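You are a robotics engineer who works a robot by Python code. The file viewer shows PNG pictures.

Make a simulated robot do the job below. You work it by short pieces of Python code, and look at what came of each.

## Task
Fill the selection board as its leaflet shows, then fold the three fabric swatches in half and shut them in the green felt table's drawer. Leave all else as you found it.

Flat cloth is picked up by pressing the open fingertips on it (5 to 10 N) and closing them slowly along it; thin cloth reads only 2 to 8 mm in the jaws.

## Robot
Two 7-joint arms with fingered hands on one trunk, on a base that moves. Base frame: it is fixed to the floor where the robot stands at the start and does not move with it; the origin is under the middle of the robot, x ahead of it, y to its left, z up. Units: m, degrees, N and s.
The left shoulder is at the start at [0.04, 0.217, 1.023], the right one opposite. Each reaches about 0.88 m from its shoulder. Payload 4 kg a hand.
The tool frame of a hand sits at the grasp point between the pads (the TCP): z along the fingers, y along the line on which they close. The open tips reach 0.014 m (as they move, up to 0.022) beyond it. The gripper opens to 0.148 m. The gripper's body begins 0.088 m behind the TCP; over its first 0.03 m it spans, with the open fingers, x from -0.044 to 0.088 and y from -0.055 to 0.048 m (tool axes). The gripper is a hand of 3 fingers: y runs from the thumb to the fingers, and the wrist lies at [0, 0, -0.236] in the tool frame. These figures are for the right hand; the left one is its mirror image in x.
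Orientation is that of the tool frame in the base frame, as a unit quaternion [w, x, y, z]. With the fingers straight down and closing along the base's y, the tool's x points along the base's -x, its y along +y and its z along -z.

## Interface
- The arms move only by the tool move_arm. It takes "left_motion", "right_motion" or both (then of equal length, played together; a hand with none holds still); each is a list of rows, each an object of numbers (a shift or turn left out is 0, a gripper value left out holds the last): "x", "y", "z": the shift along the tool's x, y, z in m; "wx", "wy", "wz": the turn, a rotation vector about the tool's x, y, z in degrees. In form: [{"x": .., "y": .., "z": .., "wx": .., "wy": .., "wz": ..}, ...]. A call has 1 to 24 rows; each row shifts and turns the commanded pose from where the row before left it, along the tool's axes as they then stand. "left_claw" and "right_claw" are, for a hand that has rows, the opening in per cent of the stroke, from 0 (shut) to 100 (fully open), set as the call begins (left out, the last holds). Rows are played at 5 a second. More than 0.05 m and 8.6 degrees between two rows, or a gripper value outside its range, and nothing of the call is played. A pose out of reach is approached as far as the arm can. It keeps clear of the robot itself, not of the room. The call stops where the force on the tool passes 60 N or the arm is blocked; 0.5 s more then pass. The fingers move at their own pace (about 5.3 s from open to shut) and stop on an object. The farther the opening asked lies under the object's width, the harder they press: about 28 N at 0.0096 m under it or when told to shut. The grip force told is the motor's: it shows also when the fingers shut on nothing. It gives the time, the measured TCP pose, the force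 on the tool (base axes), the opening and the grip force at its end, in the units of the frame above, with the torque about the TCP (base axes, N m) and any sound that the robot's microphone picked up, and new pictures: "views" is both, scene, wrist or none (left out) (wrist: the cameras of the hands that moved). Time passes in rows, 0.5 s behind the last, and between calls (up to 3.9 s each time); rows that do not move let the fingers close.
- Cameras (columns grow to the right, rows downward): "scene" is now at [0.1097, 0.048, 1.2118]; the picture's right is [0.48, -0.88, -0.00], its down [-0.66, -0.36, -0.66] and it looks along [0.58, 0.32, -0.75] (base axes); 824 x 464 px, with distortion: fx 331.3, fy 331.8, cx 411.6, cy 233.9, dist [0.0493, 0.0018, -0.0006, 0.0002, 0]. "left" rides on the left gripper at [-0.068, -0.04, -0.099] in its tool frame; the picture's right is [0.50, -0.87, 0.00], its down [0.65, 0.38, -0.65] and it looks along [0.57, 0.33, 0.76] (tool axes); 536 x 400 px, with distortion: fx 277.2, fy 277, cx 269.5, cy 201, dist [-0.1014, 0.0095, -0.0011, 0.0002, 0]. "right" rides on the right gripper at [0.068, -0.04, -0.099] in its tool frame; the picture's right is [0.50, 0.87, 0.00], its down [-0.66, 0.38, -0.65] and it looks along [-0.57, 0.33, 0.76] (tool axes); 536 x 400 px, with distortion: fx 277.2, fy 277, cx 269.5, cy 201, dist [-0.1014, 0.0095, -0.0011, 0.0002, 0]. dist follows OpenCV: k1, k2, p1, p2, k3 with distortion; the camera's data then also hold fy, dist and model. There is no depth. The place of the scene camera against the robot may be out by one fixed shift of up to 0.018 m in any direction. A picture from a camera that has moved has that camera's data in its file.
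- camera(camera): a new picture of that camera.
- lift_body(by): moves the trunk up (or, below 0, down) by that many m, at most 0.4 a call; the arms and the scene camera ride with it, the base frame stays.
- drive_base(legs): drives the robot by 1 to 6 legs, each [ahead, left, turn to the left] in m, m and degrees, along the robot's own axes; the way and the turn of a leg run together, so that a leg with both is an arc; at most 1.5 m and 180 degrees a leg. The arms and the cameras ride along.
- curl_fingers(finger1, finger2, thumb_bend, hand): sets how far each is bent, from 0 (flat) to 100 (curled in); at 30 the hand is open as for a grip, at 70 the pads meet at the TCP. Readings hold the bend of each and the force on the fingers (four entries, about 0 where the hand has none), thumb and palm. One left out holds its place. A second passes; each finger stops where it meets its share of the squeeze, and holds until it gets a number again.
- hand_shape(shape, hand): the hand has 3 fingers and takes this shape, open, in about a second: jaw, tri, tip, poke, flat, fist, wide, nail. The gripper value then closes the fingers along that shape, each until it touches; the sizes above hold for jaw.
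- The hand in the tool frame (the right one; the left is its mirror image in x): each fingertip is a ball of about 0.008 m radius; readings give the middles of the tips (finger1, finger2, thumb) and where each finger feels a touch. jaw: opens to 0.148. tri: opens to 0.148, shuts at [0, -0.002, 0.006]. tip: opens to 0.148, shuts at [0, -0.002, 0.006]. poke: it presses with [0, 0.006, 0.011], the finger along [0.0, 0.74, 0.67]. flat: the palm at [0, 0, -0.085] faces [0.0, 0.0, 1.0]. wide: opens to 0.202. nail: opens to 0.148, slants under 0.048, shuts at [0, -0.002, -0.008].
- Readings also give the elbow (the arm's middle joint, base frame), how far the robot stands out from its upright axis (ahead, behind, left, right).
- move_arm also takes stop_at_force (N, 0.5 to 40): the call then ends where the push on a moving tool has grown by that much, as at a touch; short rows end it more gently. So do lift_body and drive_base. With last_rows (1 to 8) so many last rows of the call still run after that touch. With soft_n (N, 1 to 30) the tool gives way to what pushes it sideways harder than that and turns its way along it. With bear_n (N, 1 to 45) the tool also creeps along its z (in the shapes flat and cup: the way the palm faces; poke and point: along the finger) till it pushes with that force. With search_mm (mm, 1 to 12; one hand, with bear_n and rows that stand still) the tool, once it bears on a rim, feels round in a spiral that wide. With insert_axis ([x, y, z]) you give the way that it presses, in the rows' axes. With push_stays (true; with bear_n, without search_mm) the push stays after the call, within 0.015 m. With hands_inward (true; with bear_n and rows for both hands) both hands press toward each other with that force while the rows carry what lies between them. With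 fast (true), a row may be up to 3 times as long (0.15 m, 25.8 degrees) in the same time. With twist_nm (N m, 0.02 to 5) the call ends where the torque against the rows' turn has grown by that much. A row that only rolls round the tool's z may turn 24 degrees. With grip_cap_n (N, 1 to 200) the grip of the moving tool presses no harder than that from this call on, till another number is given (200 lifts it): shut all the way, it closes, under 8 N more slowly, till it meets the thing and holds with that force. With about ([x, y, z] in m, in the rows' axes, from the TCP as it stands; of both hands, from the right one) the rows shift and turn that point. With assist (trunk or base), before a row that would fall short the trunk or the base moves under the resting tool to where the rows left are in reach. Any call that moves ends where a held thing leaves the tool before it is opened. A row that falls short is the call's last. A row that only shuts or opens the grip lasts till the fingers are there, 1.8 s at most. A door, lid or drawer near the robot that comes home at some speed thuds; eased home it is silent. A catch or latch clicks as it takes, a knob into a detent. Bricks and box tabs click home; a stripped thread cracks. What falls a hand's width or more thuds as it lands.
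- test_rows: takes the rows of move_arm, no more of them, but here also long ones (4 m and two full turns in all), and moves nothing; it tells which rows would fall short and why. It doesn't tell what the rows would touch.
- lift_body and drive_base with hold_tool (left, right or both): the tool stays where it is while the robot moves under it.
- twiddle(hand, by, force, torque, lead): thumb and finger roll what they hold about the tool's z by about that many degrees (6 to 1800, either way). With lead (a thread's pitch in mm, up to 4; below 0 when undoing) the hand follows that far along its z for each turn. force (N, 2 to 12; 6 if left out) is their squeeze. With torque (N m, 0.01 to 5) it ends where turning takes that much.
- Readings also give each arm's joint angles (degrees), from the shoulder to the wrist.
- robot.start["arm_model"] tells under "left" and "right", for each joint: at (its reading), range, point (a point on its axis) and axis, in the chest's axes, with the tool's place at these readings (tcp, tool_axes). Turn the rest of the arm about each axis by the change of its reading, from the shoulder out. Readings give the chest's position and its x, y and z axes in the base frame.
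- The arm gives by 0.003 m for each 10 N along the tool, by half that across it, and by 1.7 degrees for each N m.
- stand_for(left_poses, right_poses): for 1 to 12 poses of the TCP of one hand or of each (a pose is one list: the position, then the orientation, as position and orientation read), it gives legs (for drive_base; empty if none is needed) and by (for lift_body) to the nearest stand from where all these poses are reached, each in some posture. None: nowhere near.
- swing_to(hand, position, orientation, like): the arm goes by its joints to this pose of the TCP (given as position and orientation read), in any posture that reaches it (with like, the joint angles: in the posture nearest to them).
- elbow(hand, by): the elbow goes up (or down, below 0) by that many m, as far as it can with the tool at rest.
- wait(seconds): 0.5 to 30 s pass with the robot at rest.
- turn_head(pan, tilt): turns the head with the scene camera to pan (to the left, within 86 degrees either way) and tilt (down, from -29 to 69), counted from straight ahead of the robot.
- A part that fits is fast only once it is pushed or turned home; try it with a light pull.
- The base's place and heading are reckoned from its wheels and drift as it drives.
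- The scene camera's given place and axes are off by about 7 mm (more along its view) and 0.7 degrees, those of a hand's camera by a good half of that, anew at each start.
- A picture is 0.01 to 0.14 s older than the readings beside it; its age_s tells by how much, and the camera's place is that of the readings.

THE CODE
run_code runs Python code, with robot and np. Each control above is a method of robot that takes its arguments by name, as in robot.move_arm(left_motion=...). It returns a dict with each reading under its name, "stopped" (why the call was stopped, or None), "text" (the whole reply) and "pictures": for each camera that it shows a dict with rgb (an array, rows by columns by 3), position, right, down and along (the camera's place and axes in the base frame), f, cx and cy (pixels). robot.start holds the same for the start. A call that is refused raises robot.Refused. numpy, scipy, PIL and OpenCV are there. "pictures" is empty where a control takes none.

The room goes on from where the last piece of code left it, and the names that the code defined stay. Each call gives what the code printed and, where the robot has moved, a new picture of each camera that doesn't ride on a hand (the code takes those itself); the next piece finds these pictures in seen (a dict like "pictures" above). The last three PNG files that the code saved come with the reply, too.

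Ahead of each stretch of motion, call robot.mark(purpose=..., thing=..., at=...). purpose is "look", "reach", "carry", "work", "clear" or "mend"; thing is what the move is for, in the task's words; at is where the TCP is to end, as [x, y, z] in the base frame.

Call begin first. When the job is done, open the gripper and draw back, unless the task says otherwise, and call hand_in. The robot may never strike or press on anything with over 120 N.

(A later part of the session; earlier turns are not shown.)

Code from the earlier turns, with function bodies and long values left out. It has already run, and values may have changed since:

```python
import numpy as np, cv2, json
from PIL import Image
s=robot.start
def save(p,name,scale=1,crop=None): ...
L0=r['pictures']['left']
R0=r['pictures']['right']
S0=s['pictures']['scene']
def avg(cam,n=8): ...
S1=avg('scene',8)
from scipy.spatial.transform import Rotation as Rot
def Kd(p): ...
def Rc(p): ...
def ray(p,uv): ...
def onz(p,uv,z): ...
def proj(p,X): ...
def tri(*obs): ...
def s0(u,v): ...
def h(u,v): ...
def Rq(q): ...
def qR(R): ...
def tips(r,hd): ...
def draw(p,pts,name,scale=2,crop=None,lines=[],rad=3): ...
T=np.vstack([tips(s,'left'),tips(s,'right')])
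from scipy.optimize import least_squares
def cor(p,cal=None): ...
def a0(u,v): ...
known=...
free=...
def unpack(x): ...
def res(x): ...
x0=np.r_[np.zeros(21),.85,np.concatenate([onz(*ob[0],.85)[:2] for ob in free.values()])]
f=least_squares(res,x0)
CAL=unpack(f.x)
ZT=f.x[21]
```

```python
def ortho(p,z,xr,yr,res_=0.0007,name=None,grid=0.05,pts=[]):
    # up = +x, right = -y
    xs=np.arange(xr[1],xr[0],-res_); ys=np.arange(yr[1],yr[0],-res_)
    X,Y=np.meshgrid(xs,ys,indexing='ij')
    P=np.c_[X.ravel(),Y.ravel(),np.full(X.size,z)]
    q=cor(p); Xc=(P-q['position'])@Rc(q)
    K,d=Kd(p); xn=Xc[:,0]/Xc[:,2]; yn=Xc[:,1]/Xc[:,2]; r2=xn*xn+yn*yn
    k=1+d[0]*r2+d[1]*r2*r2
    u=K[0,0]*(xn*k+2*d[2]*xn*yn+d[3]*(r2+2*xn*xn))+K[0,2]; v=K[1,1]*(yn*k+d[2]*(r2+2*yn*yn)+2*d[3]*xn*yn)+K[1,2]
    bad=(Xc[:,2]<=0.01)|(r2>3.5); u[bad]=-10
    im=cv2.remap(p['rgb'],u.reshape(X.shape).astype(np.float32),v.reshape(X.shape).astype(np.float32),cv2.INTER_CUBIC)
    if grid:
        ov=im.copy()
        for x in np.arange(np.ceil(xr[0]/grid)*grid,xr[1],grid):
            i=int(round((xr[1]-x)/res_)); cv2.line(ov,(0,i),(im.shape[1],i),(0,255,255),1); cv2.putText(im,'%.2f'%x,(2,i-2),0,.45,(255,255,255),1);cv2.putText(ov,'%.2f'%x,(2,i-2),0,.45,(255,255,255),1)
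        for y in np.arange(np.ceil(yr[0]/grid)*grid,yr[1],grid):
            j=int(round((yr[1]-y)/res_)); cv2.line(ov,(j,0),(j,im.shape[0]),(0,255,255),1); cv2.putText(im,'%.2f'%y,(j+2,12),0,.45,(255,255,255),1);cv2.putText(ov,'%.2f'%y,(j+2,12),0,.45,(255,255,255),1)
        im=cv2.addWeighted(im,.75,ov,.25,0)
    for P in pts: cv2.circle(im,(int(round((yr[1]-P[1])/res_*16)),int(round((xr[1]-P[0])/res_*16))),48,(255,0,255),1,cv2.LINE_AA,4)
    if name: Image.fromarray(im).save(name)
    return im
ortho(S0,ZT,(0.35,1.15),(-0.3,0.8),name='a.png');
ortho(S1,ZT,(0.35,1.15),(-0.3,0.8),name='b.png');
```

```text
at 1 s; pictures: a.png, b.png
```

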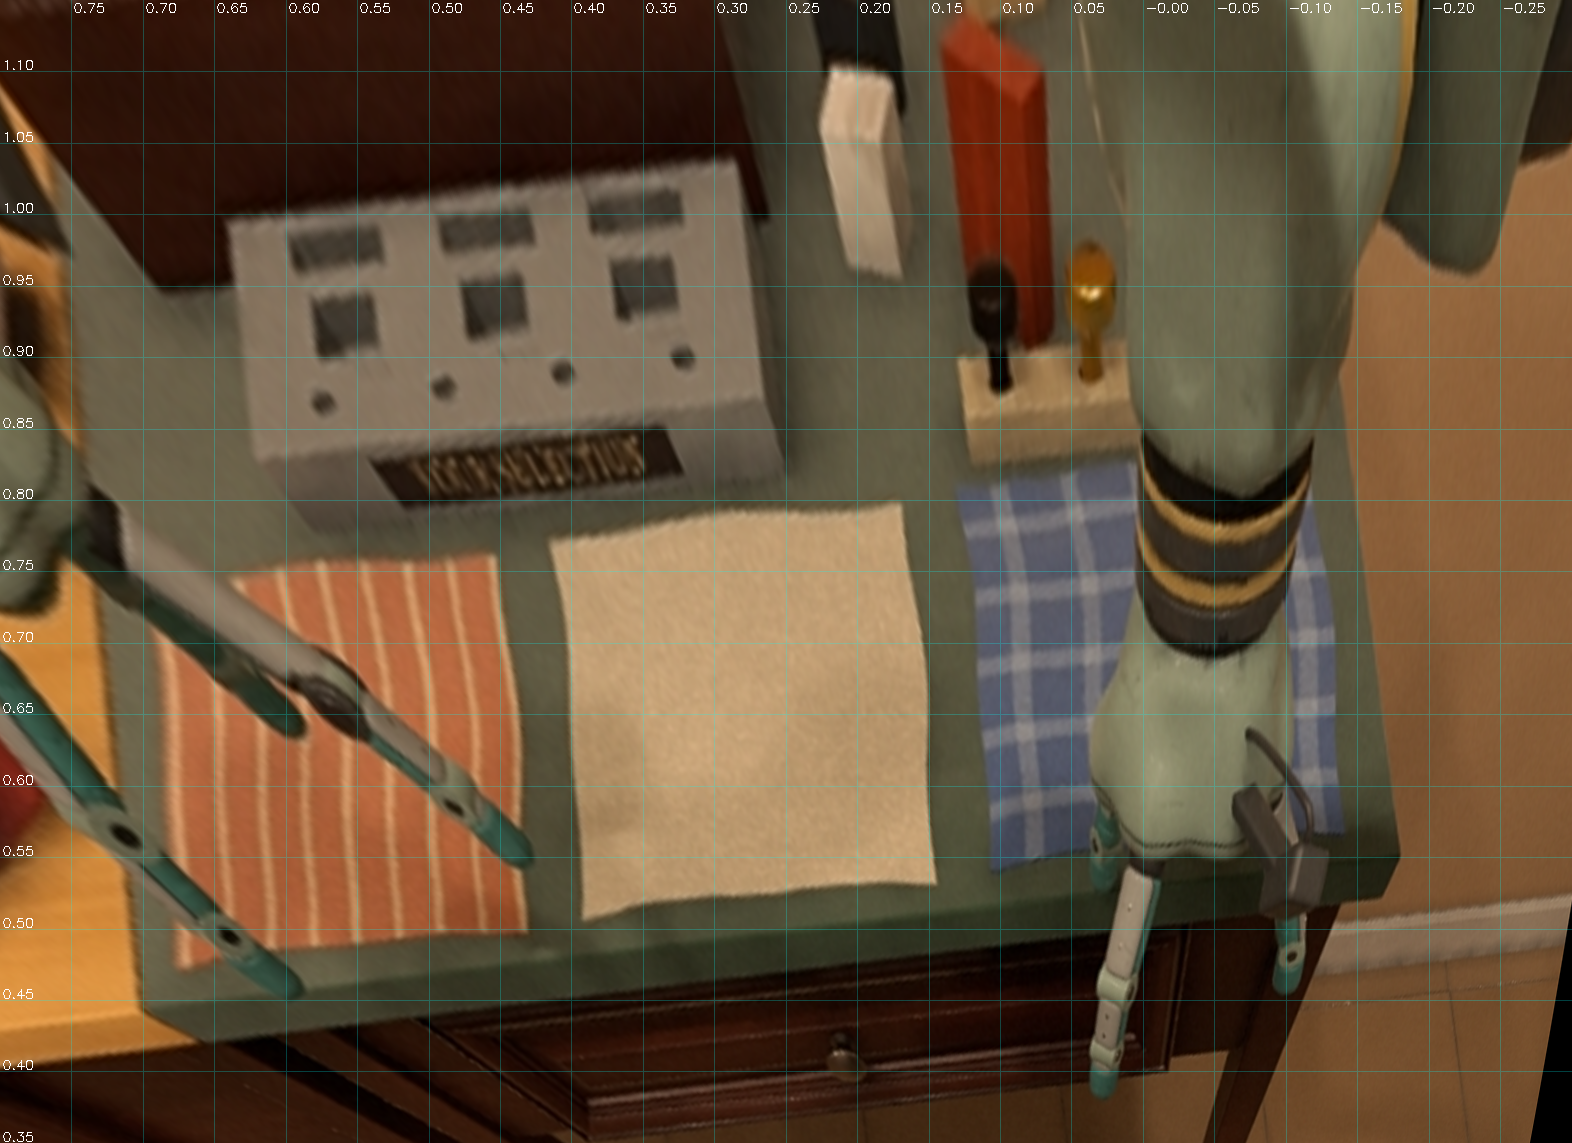

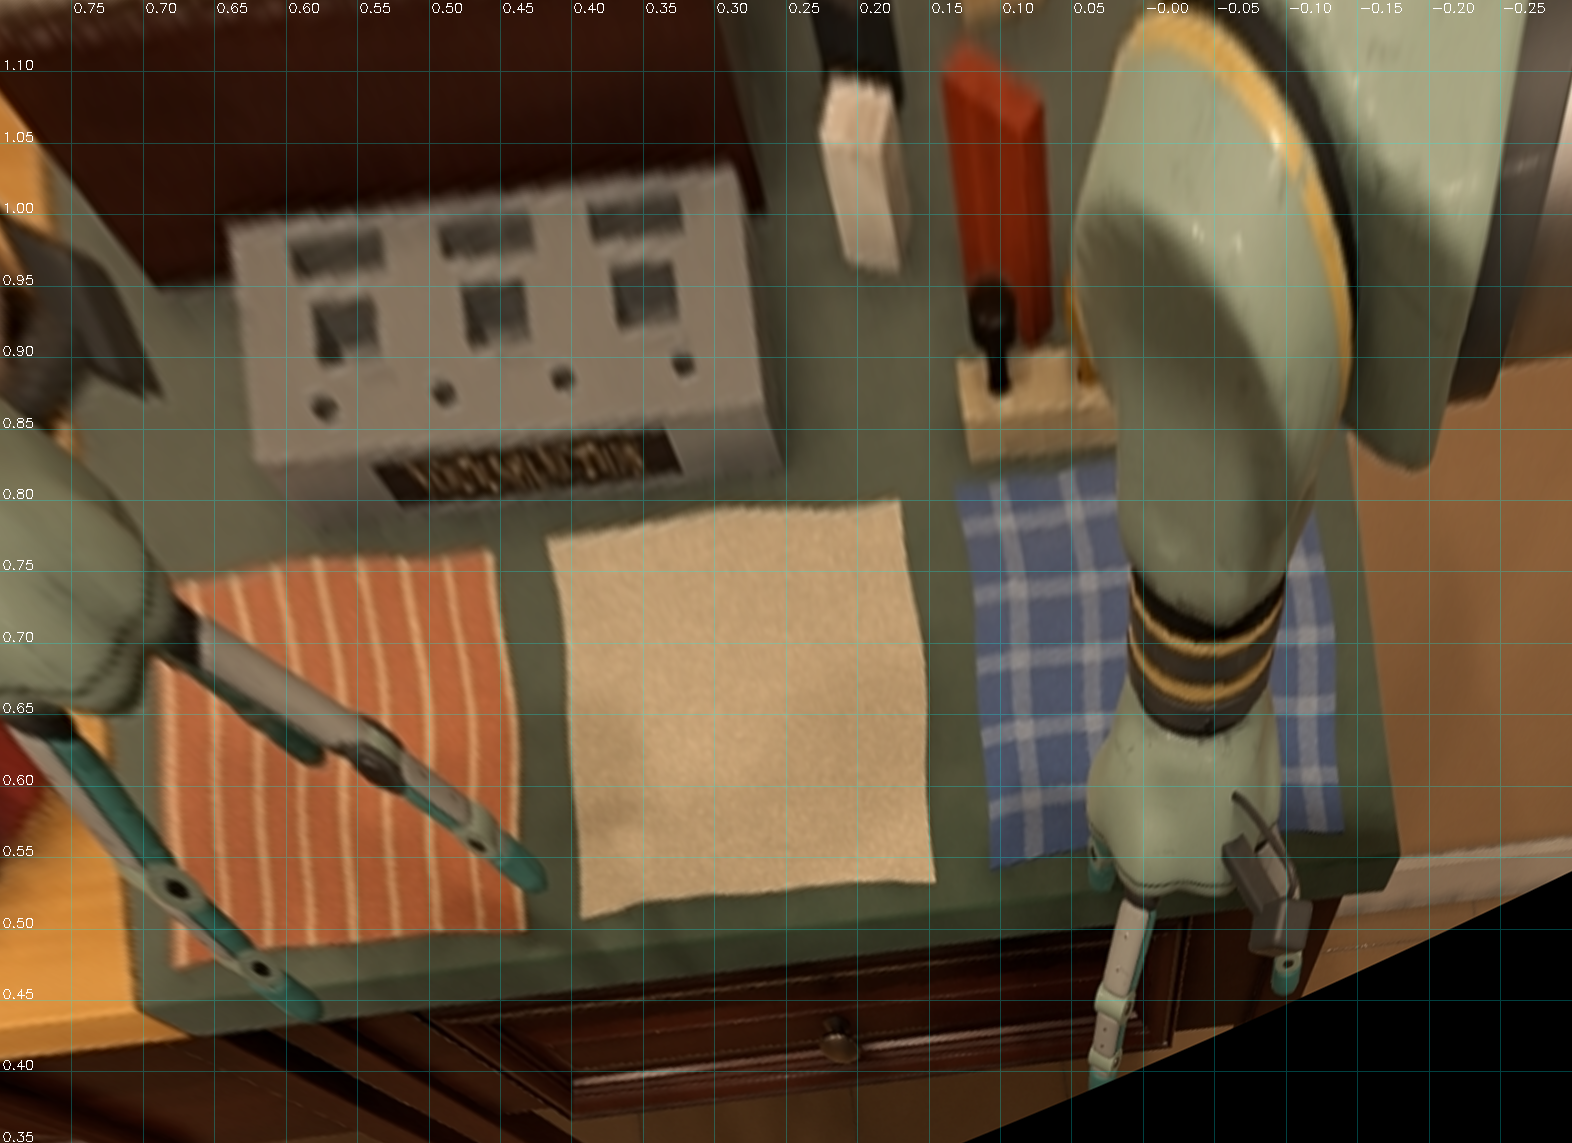

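```python
for uv in [(735,150),(745,240),(800,310),(860,330),(770,70),(1010,510),(1060,590),(830,200),(822,100)]:
    o,v=ray(cor(L0),h(*uv))
    t=-(o[:2]@v[:2])/(v[:2]@v[:2]); P=o+t*v
    print(uv,P,np.linalg.norm(P[:2]),'floor',onz(cor(L0),h(*uv),0.05),onz(cor(L0),h(*uv),0.25))
for uv in [(295,398),(345,342),(393,321),(432,328),(530,375),(600,412),(655,462)]:
    print(uv,[onz(cor(S0),uv,z) for z in (0.3,0.6,0.8,0.9)])
for uv in [(172,324),(250,365),(380,462),(10,462)]:
    print(uv,[onz(cor(S0),uv,z) for z in (1.0,1.05,1.1)])
th=np.radians(6.9)
def Rz(a): return Rot.from_euler('z',a,degrees=True).as_matrix()
RD=np.diag([-1.,1,-1])
q=lambda yaw:qR(Rz(yaw)@RD)
for poses in ([[1.1,0.05,0.9]+q(97)],[[1.1,0.05,0.9]+q(97),[0.9,0.52,0.92]+q(97)],[[0.9,0.0,0.9]+q(97),[0.83,0.52,0.92]+q(97)]):
    print(robot.stand_for(right_poses=poses))
```

```text
(735, 150) [-0.0626  0.1624 -0.3626] 0.1740083751880081 floor [0.1087 0.2284 0.05  ] [0.1917 0.2604 0.25  ]
(745, 240) [-0.0556  0.267   0.0632] 0.2726896920536582 floor [-0.0634  0.2653  0.05  ] [0.0545 0.2899 0.25  ]
(800, 310) [-0.0577  0.2572  0.3205] 0.2636347765515839 floor [-0.2751  0.2085  0.05  ] [-0.1144  0.2445  0.25  ]
(860, 330) [-0.0639  0.2037  0.4075] 0.21353372047378852 floor [-0.3943  0.1001  0.05  ] [-0.2095  0.1581  0.25  ]
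(770, 70) [ 0.0139 -0.0174 -0.5476] 0.022285790502615553 floor [0.2043 0.1349 0.05  ] [0.268  0.1858 0.25  ]
(1010, 510) [-0.0641  0.191   0.7324] 0.2015069565190411 floor [-1.3645 -0.2452  0.05  ] [-0.9833 -0.1173  0.25  ]
(1060, 590) [-0.0641  0.1956  0.8212] 0.2057951111475758 floor [-2.1346 -0.483   0.05  ] [-1.5976 -0.307   0.25  ]
(830, 200) [-0.0516  0.1042  0.0709] 0.11630957573401422 floor [-0.0639  0.0982  0.05  ] [0.0541 0.1565 0.25  ]
(822, 100) [ 0.0118 -0.0149 -0.2119] 0.019034479267466924 floor [0.1181 0.0692 0.05  ] [0.1992 0.1334 0.25  ]
(295, 398) [array([0.1751, 0.4045, 0.3   ]), array([0.1504, 0.2821, 0.6   ]), array([0.1339, 0.2004, 0.8   ]), array([0.1257, 0.1596, 0.9   ])]
(345, 342) [array([0.3521, 0.3806, 0.3   ]), array([0.2695, 0.266 , 0.6   ]), array([0.2145, 0.1896, 0.8   ]), array([0.1869, 0.1513, 0.9   ])]
(393, 321) [array([0.4723, 0.2938, 0.3   ]), array([0.3504, 0.2075, 0.6   ]), array([0.2691, 0.15  , 0.8   ]), array([0.2285, 0.1213, 0.9   ])]
(432, 328) [array([0.5085, 0.1822, 0.3   ]), array([0.3748, 0.1325, 0.6   ]), array([0.2857, 0.0993, 0.8   ]), array([0.2411, 0.0827, 0.9   ])]
(530, 375) [array([ 0.5173, -0.1029,  0.3   ]), array([ 0.3807, -0.0594,  0.6   ]), array([ 0.2896, -0.0305,  0.8   ]), array([ 0.2441, -0.016 ,  0.9   ])]
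(600, 412) [array([ 0.5157, -0.2735,  0.3   ]), array([ 0.3796, -0.1743,  0.6   ]), array([ 0.2889, -0.1081,  0.8   ]), array([ 0.2435, -0.075 ,  0.9   ])]
(655, 462) [array([ 0.4709, -0.3905,  0.3   ]), array([ 0.3495, -0.253 ,  0.6   ]), array([ 0.2685, -0.1613,  0.8   ]), array([ 0.228 , -0.1155,  0.9   ])]
(172, 324) [array([0.1143, 0.2248, 1.    ]), array([0.1109, 0.18  , 1.05  ]), array([0.1075, 0.1352, 1.1   ])]
(250, 365) [array([0.1188, 0.1572, 1.    ]), array([0.1144, 0.128 , 1.05  ]), array([0.1099, 0.0987, 1.1   ])]
(380, 462) [array([0.1153, 0.0572, 1.    ]), array([0.1117, 0.0509, 1.05  ]), array([0.1081, 0.0447, 1.1   ])]
(10, 462) [array([0.0292, 0.2265, 1.    ]), array([0.0454, 0.1813, 1.05  ]), array([0.0615, 0.1362, 1.1   ])]
{'stopped': None, 'text': 'legs: [[0.675, -0.45, 0.0], [0.0, 0.0, 90.0]]\nby: 0.0', 'legs': [[0.675, -0.45, 0.0], [0.0, 0.0, 90.0]], 'by': 0.0, 'pictures': {}}
{'stopped': None, 'text': 'legs: [[0.3, 0.15, 0.0], [0.0, 0.0, 90.0]]\nby: 0.1', 'legs': [[0.3, 0.15, 0.0], [0.0, 0.0, 90.0]], 'by': 0.1, 'pictures': {}}
{'stopped': None, 'text': 'legs: [[0.225, 0.3, 0.0], [0.0, 0.0, 60.0]]\nby: 0.1', 'legs': [[0.225, 0.3, 0.0], [0.0, 0.0, 60.0]], 'by': 0.1, 'pictures': {}}
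at 1 s; pictures: scene
```

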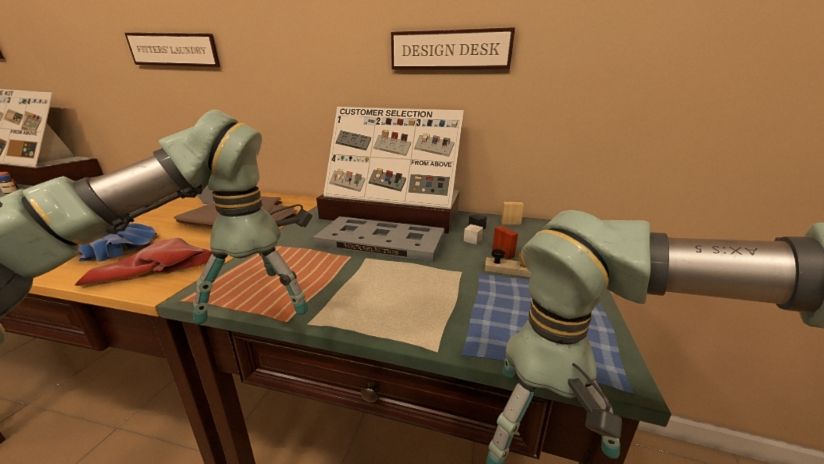

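```python
c0=cor(S0)
for n,uv in dict(wood_bl=(1101,177),wood_br=(1172,180),white_b=(993,246),white_bl=(949,234),white_br=(1018,218),red_b=(1108,298),black_b=(1035,190),tabback=(945,123),tabback2=(1205,154),boardFR=(836,297),boardFL=(447,223),stand_r=(900,200),stand_l=(458,129),rackL=(1007,337),tabFR=(1497,752),tabFL=(14,370)).items():
    print(n,onz(c0,s0(*uv),ZT))
def height(p,uvb,uvt,z=None):
    B=onz(p,uvb,ZT if z is None else z);o,v=ray(p,uvt);t=((B[:2]-o[:2])@v[:2])/(v[:2]@v[:2]);return (o+t*v)[2]-B[2]
print('h wood',height(c0,s0(1101,177),s0(1125,84)),'white',height(c0,s0(993,246),s0(1004,198)),'board',height(c0,s0(836,297),s0(842,263)),'red',height(c0,s0(1108,298),s0(1140,210)),'stand',height(c0,s0(900,200),s0(922,108)))
for uv in [(430,620),(360,660),(1000,640),(760,720),(50,660)]: print(onz(cor(L0),h(*uv),0))
AM=s['arm_model']
def fk(hd,qd,all_=False):
    m=AM[hd];R=np.eye(3);t=np.zeros(3);pts=[];axs=[]
    for i in range(7):
        a=np.array(m['axis'][i]);a=a/np.linalg.norm(a);p=np.array(m['point'][i])
        pts.append(R@p+t);axs.append(R@a)
        Ri=Rot.from_rotvec(a*np.radians(qd[i]-m['at'][i])).as_matrix()
        t=t+R@(p-Ri@p);R=R@Ri
    P=R@np.array(m['tcp'])+t;Rt=R@np.array(m['tool_axes']).T
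    return (P,Rt,np.array(pts),np.array(axs)) if all_ else (P,Rt)
for e in (2,10,20,30,40):
    qq=list(AM['right']['at']);qq[3]=e;_,_,pp,_=fk('right',qq,True);print(e,np.linalg.norm(pp[5]-pp[1]))
print(fk('right',[0]*7,True))
```

```text
wood_bl [1.1275 0.1206 0.8416]
wood_br [1.1474 0.0649 0.8416]
white_b [0.9565 0.1674 0.8416]
white_bl [0.9609 0.2053 0.8416]
white_br [1.0154 0.1633 0.8416]
red_b [0.9123 0.0679 0.8416]
black_b [1.0757 0.1649 0.8416]
tabback [1.1862 0.2808 0.8416]
tabback2 [1.2168 0.0492 0.8416]
boardFR [0.8198 0.2488 0.8416]
boardFL [0.7774 0.5809 0.8416]
stand_r [1.0037 0.2623 0.8416]
stand_l [0.9461 0.6883 0.8416]
rackL [0.8225 0.1188 0.8416]
tabFR [ 0.5535 -0.1802  0.8416]
tabFL [0.4443 0.6994 0.8416]
h wood 0.07040781221628267 white 0.036421383270547 board 0.02581627707966294 red 0.06274529171374021 stand 0.07039910394355586
[-1.     1.755  0.   ]
[-1.1444  2.2584  0.    ]
[-2.6311 -0.2884  0.    ]
[-2.8647  0.9503  0.    ]
[-0.4935  3.8432  0.    ]
2 0.6440284400683405
10 0.6459070054295223
20 0.6439110007179495
30 0.6371048656393214
40 0.6255433429540896
(array([ 0.0396, -0.2167, -0.8781]), array([[ 0.0002,  1.    ,  0.0044],
       [ 1.    , -0.0002,  0.0016],
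       [ 0.0016,  0.0044, -1.    ]]), array([[ 0.0356, -0.1482,  0.0007],
       [ 0.0356, -0.2183,  0.0006],
       [ 0.0361, -0.2181, -0.109 ],
       [ 0.0673, -0.2177, -0.3646],
       [ 0.0377, -0.2175, -0.4535],
       [ 0.0385, -0.2172, -0.6425],
       [ 0.0388, -0.217 , -0.6975]]), array([[ 0.    , -1.    , -0.0017],
       [-1.    ,  0.    , -0.0043],
       [ 0.0043,  0.0016, -1.    ],
       [-0.    , -1.    , -0.0016],
       [ 0.0043,  0.0016, -1.    ],
       [ 0.0021, -0.8651, -0.5016],
       [ 0.0044,  0.0016, -1.    ]]))
at 1 s; pictures: none, as the robot has not moved
```

```python
def brief(r,hd=None):
    o=['t=%.1f stopped=%s'%(r['time'],r['stopped'])]
    for k in ([hd] if hd else ['left','right']):
        o.append(f"{k}: p={np.array(r[k+'_position'])} q={r[k+'_orientation']} F={r[k+'_contact_force']} T={r[k+'_torque']} w={r[k+'_width']} g={r[k+'_grip_force']} J={r[k+'_joint angles']} el={r[k+'_elbow']}")
    o.append(f"base={r['robot x, y, heading']} chest={r['chest position']}")
    print('\n'.join(o))
def arc(dx,dy,deg):
    a=np.radians(deg)
    if abs(a)<1e-6: return [dx,dy,0]
    V=np.array([[np.sin(a),-(1-np.cos(a))],[1-np.cos(a),np.sin(a)]])/a
    w=np.linalg.solve(V,[dx,dy]); return [float(w[0]),float(w[1]),float(deg)]
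robot.mark(purpose="reach",thing="selection board pieces",at=[0.13,0.47,1.017])
r=robot.lift_body(by=0.155); brief(r)
S2=avg('scene',3);S2['cam']='scene';save(S2,'a.png',2)
r=robot.drive_base(legs=[arc(0.13,0.02,90)]); brief(r); print(r['stands out'])
robot.mark(purpose="look",thing="selection board pieces",at=r['right_position'])
r=robot.turn_head(pan=-80,tilt=42)
S3=avg('scene',6);S3['cam']='scene';save(S3,'b.png',2)
```

```text
t=3.9 stopped=None
left: p=[0.4493 0.4284 1.0906] q=[-0.003, 0.0, 1.0, -0.002] F=[0.5, -0.1, -0.5] T=[0.01, 0.1, 0.01] w=0.1478 g=0.1 J=[107.7, 65.8, -85.5, 95.5, -135.4, 141.6, -113.6] el=[0.208, 0.538, 1.231]
right: p=[ 0.4529 -0.0139  1.0151] q=[-0.001, 0.0, 1.0, -0.001] F=[0.2, -0.2, -0.1] T=[0.02, 0.03, -0.01] w=0.1478 g=0.0 J=[110.4, 15.2, -102.9, 100.8, -100.6, 95.2, 143.0] el=[0.38, -0.284, 1.295]
base=[-0.0052, 0.0009, -0.1] chest=[0.0054, 0.0021, 1.1744]
t=8.2 stopped=None
left: p=[-0.3043  0.4656  1.0913] q=[0.001, 0.71, -0.704, 0.003] F=[0.4, 0.6, -0.1] T=[-0.11, 0.07, 0.02] w=0.1478 g=0.0 J=[107.8, 65.8, -85.5, 95.5, -135.5, 141.7, -113.6] el=[-0.411, 0.223, 1.232]
right: p=[0.1377 0.4732 1.0155] q=[0.0, 0.711, -0.703, 0.001] F=[0.2, -0.4, 0.1] T=[0.07, 0.01, 0.0] w=0.1478 g=0.1 J=[110.5, 15.2, -102.8, 100.9, -100.6, 95.2, 143.1] el=[0.408, 0.403, 1.295]
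base=[0.1265, 0.0191, 91.0] chest=[0.1263, 0.0261, 1.1745]
[0.54, 0.28, 0.61, 0.34]
at 10 s; pictures: scene, a.png, b.png
```

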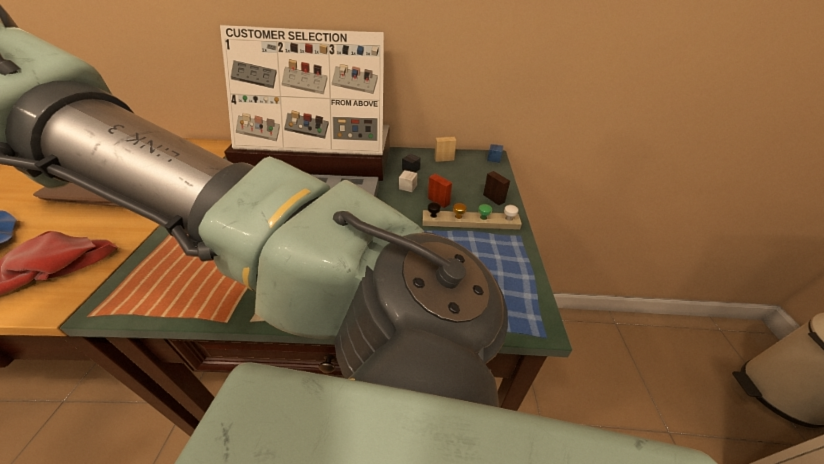

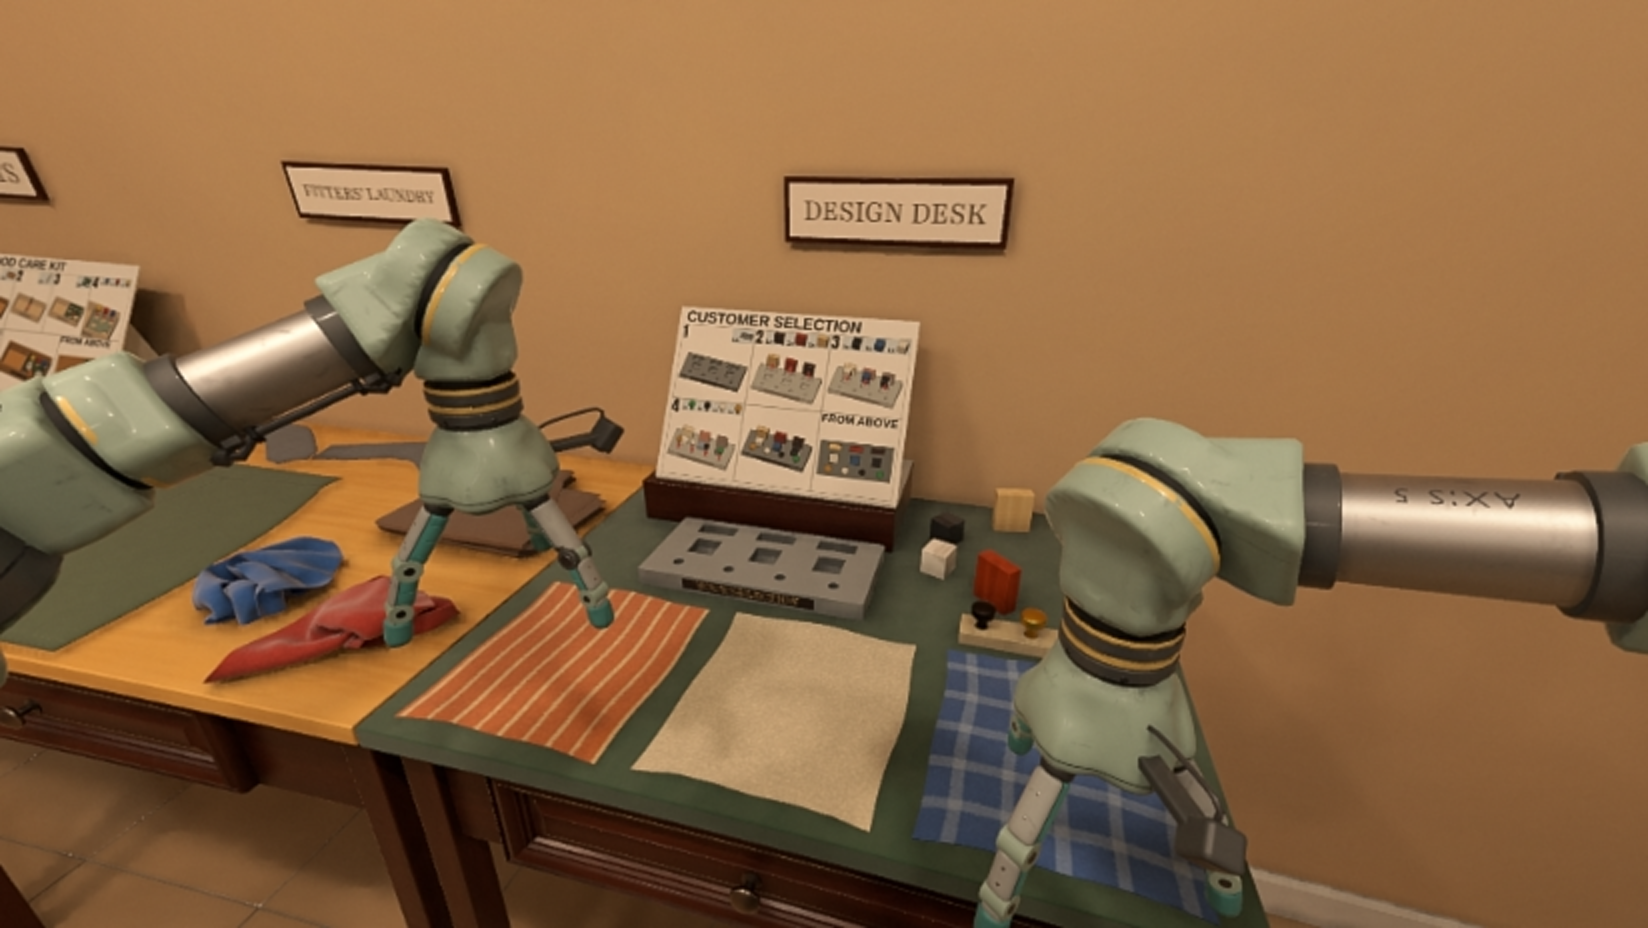

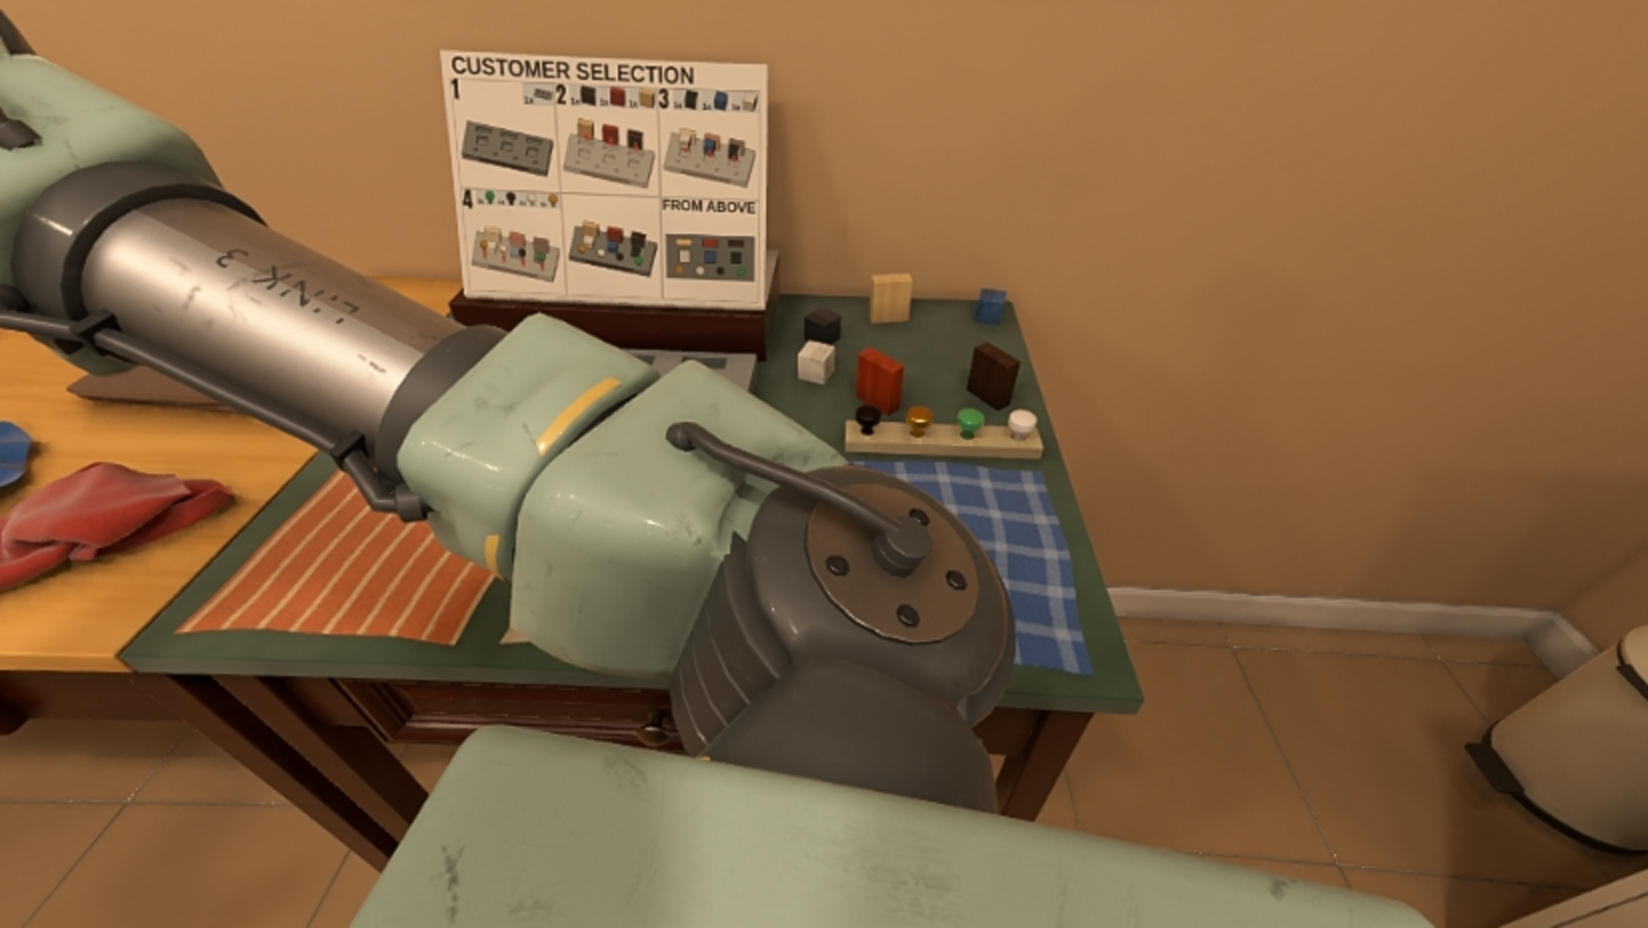

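```python
S3=avg('scene',12);S3['cam']='scene'
save(S3,'a.png',9,(215,18,395,160))
save(S3,'b.png',10,(385,125,535,240))
ortho(S3,ZT,(0.35,1.3),(-0.3,0.8),name='c.png');
print(cor(S3)['position'])
```

```text
[0.2148 0.0494 1.3798]
at 10 s; pictures: a.png, b.png, c.png
```

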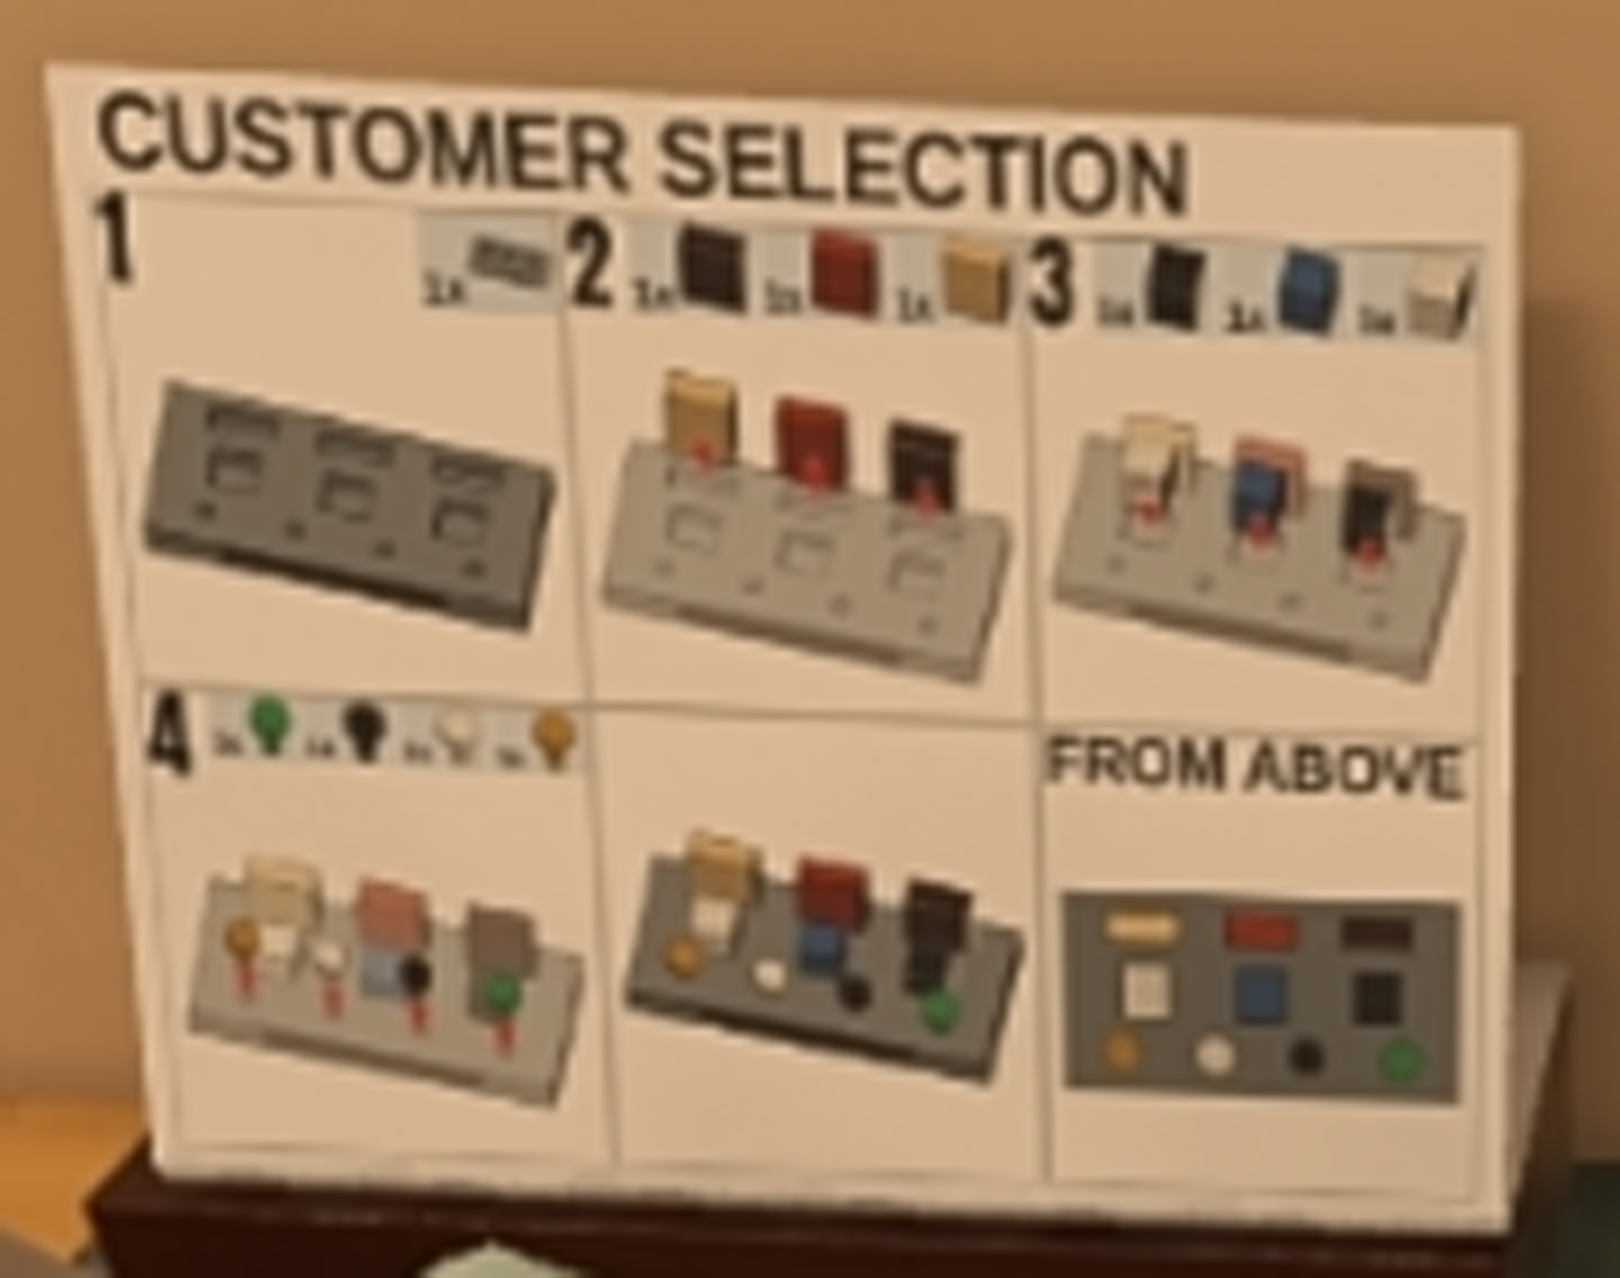

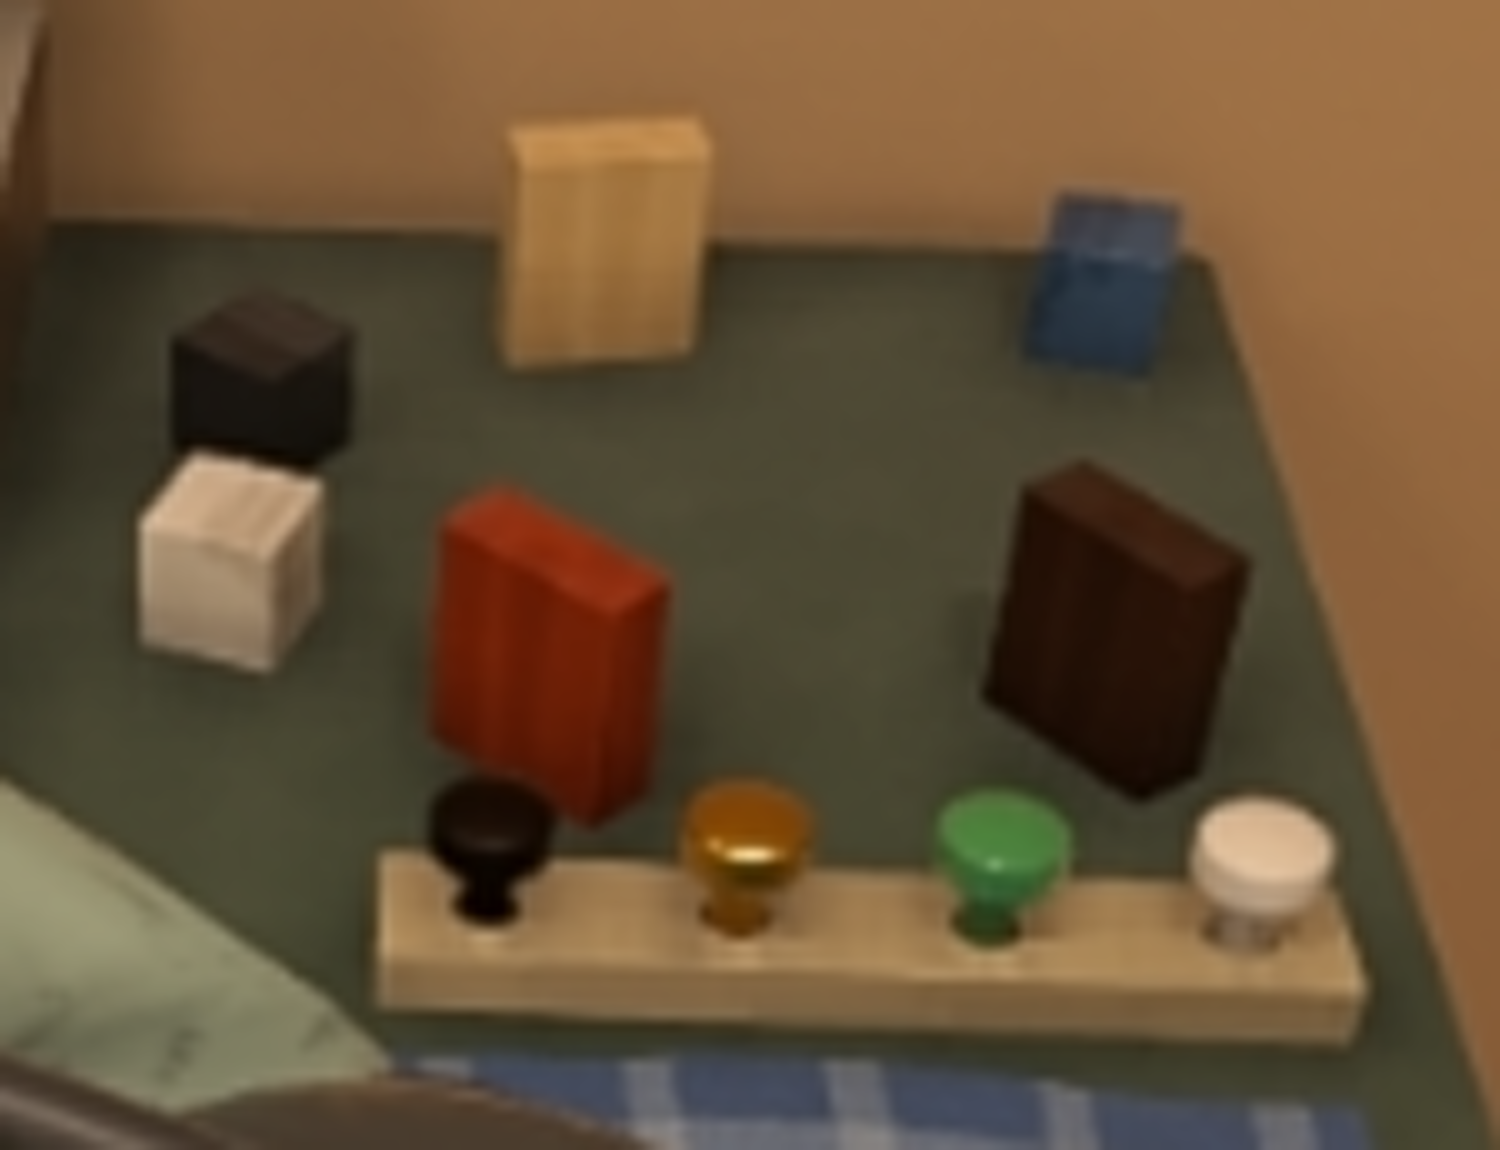

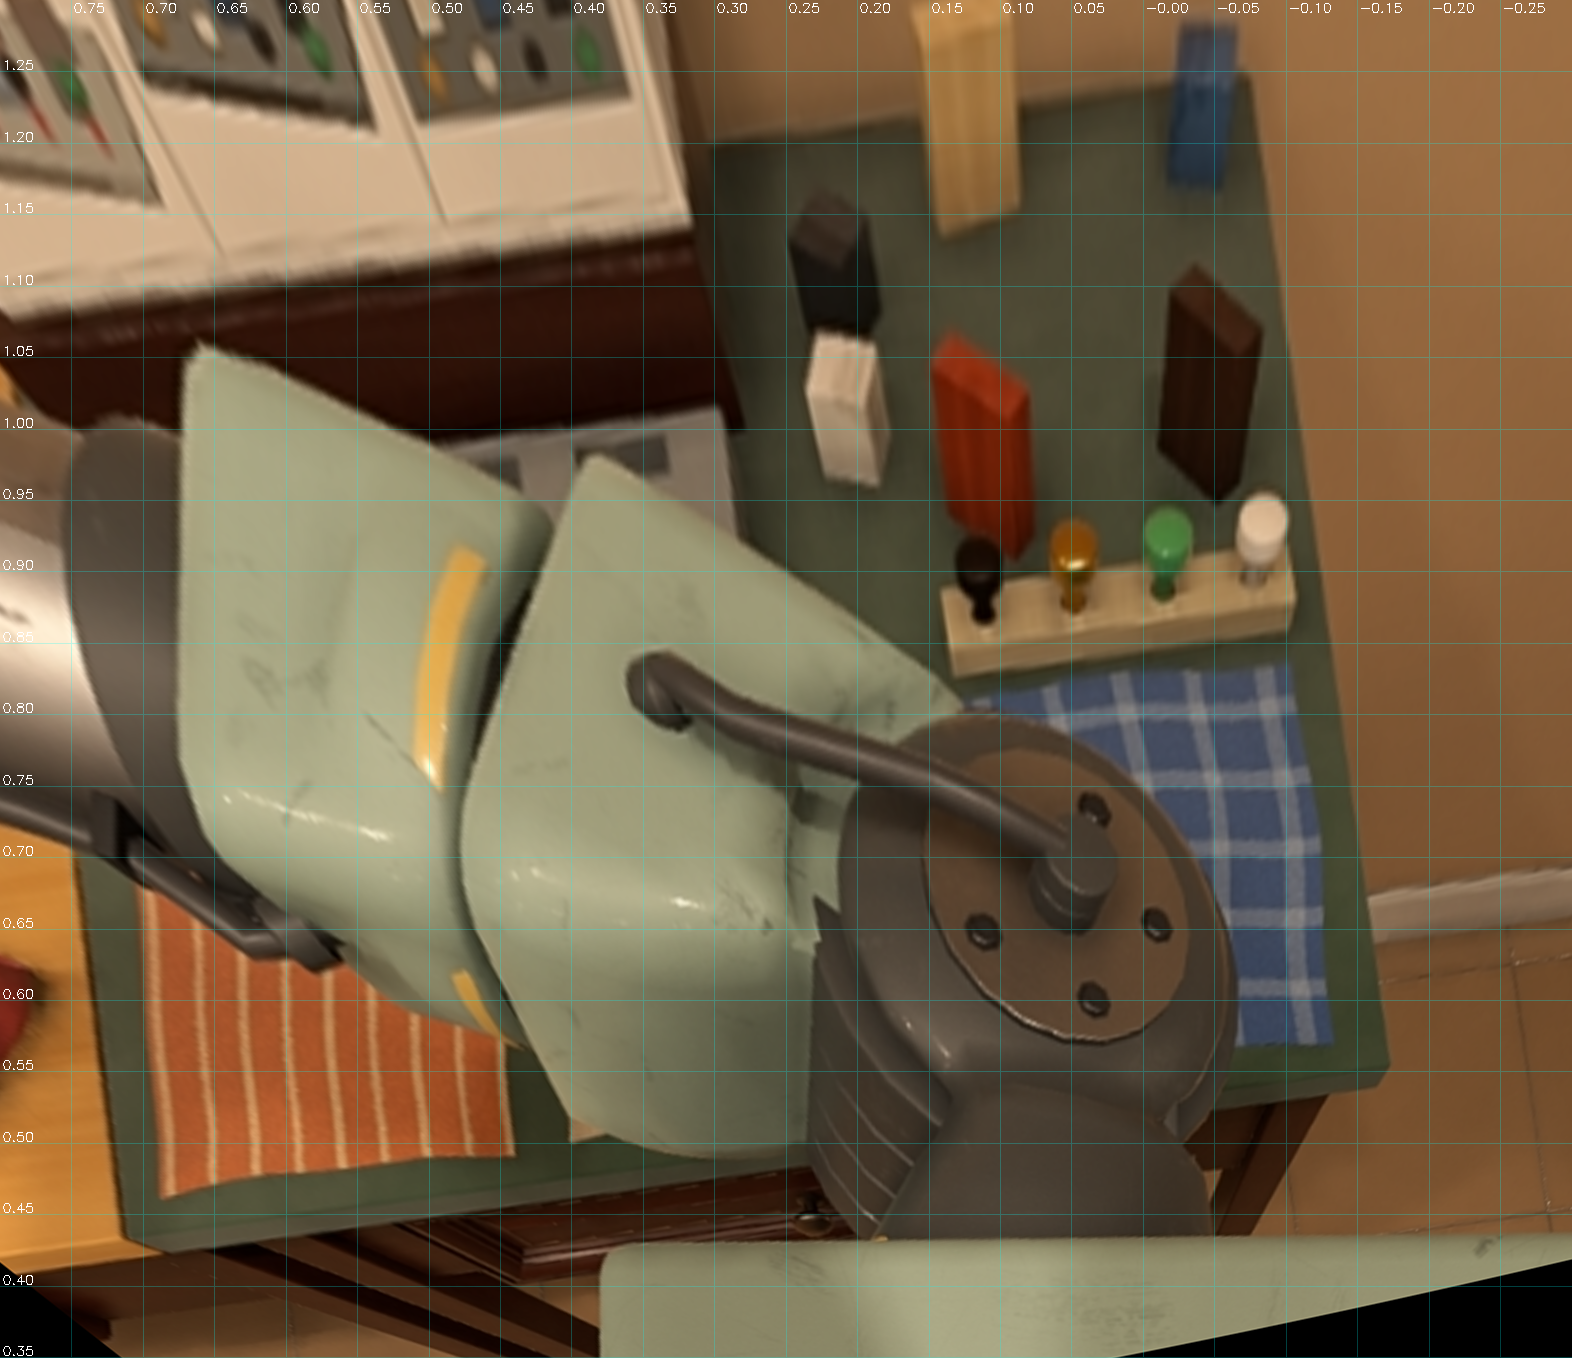

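```python
def pic(cam,n=1):
    p=avg(cam,n);p['cam']=cam;return p
L1=pic('left',3);R1=pic('right',3)
def outline(r,z,hw=0.2,fr=0.29):
    x,y,a=r['robot x, y, heading'];P=np.array([[fr,.1,z],[fr-.02,.155,z],[fr-.075,hw-.01,z],[.13,hw,z],[-.1,hw,z],[-.1,-hw,z],[.13,-hw,z],[fr-.075,-hw+.01,z],[fr-.02,-.155,z],[fr,-.1,z],[fr,.1,z]])
    return P@Rz(a).T+[x,y,0]
draw(cor(L1),[],'a.png',2,lines=[outline(r,z) for z in (0.3,0.6,0.82,0.95)])
save(R1,'b.png',2)
```

```text
at 10 s; pictures: a.png, b.png
```

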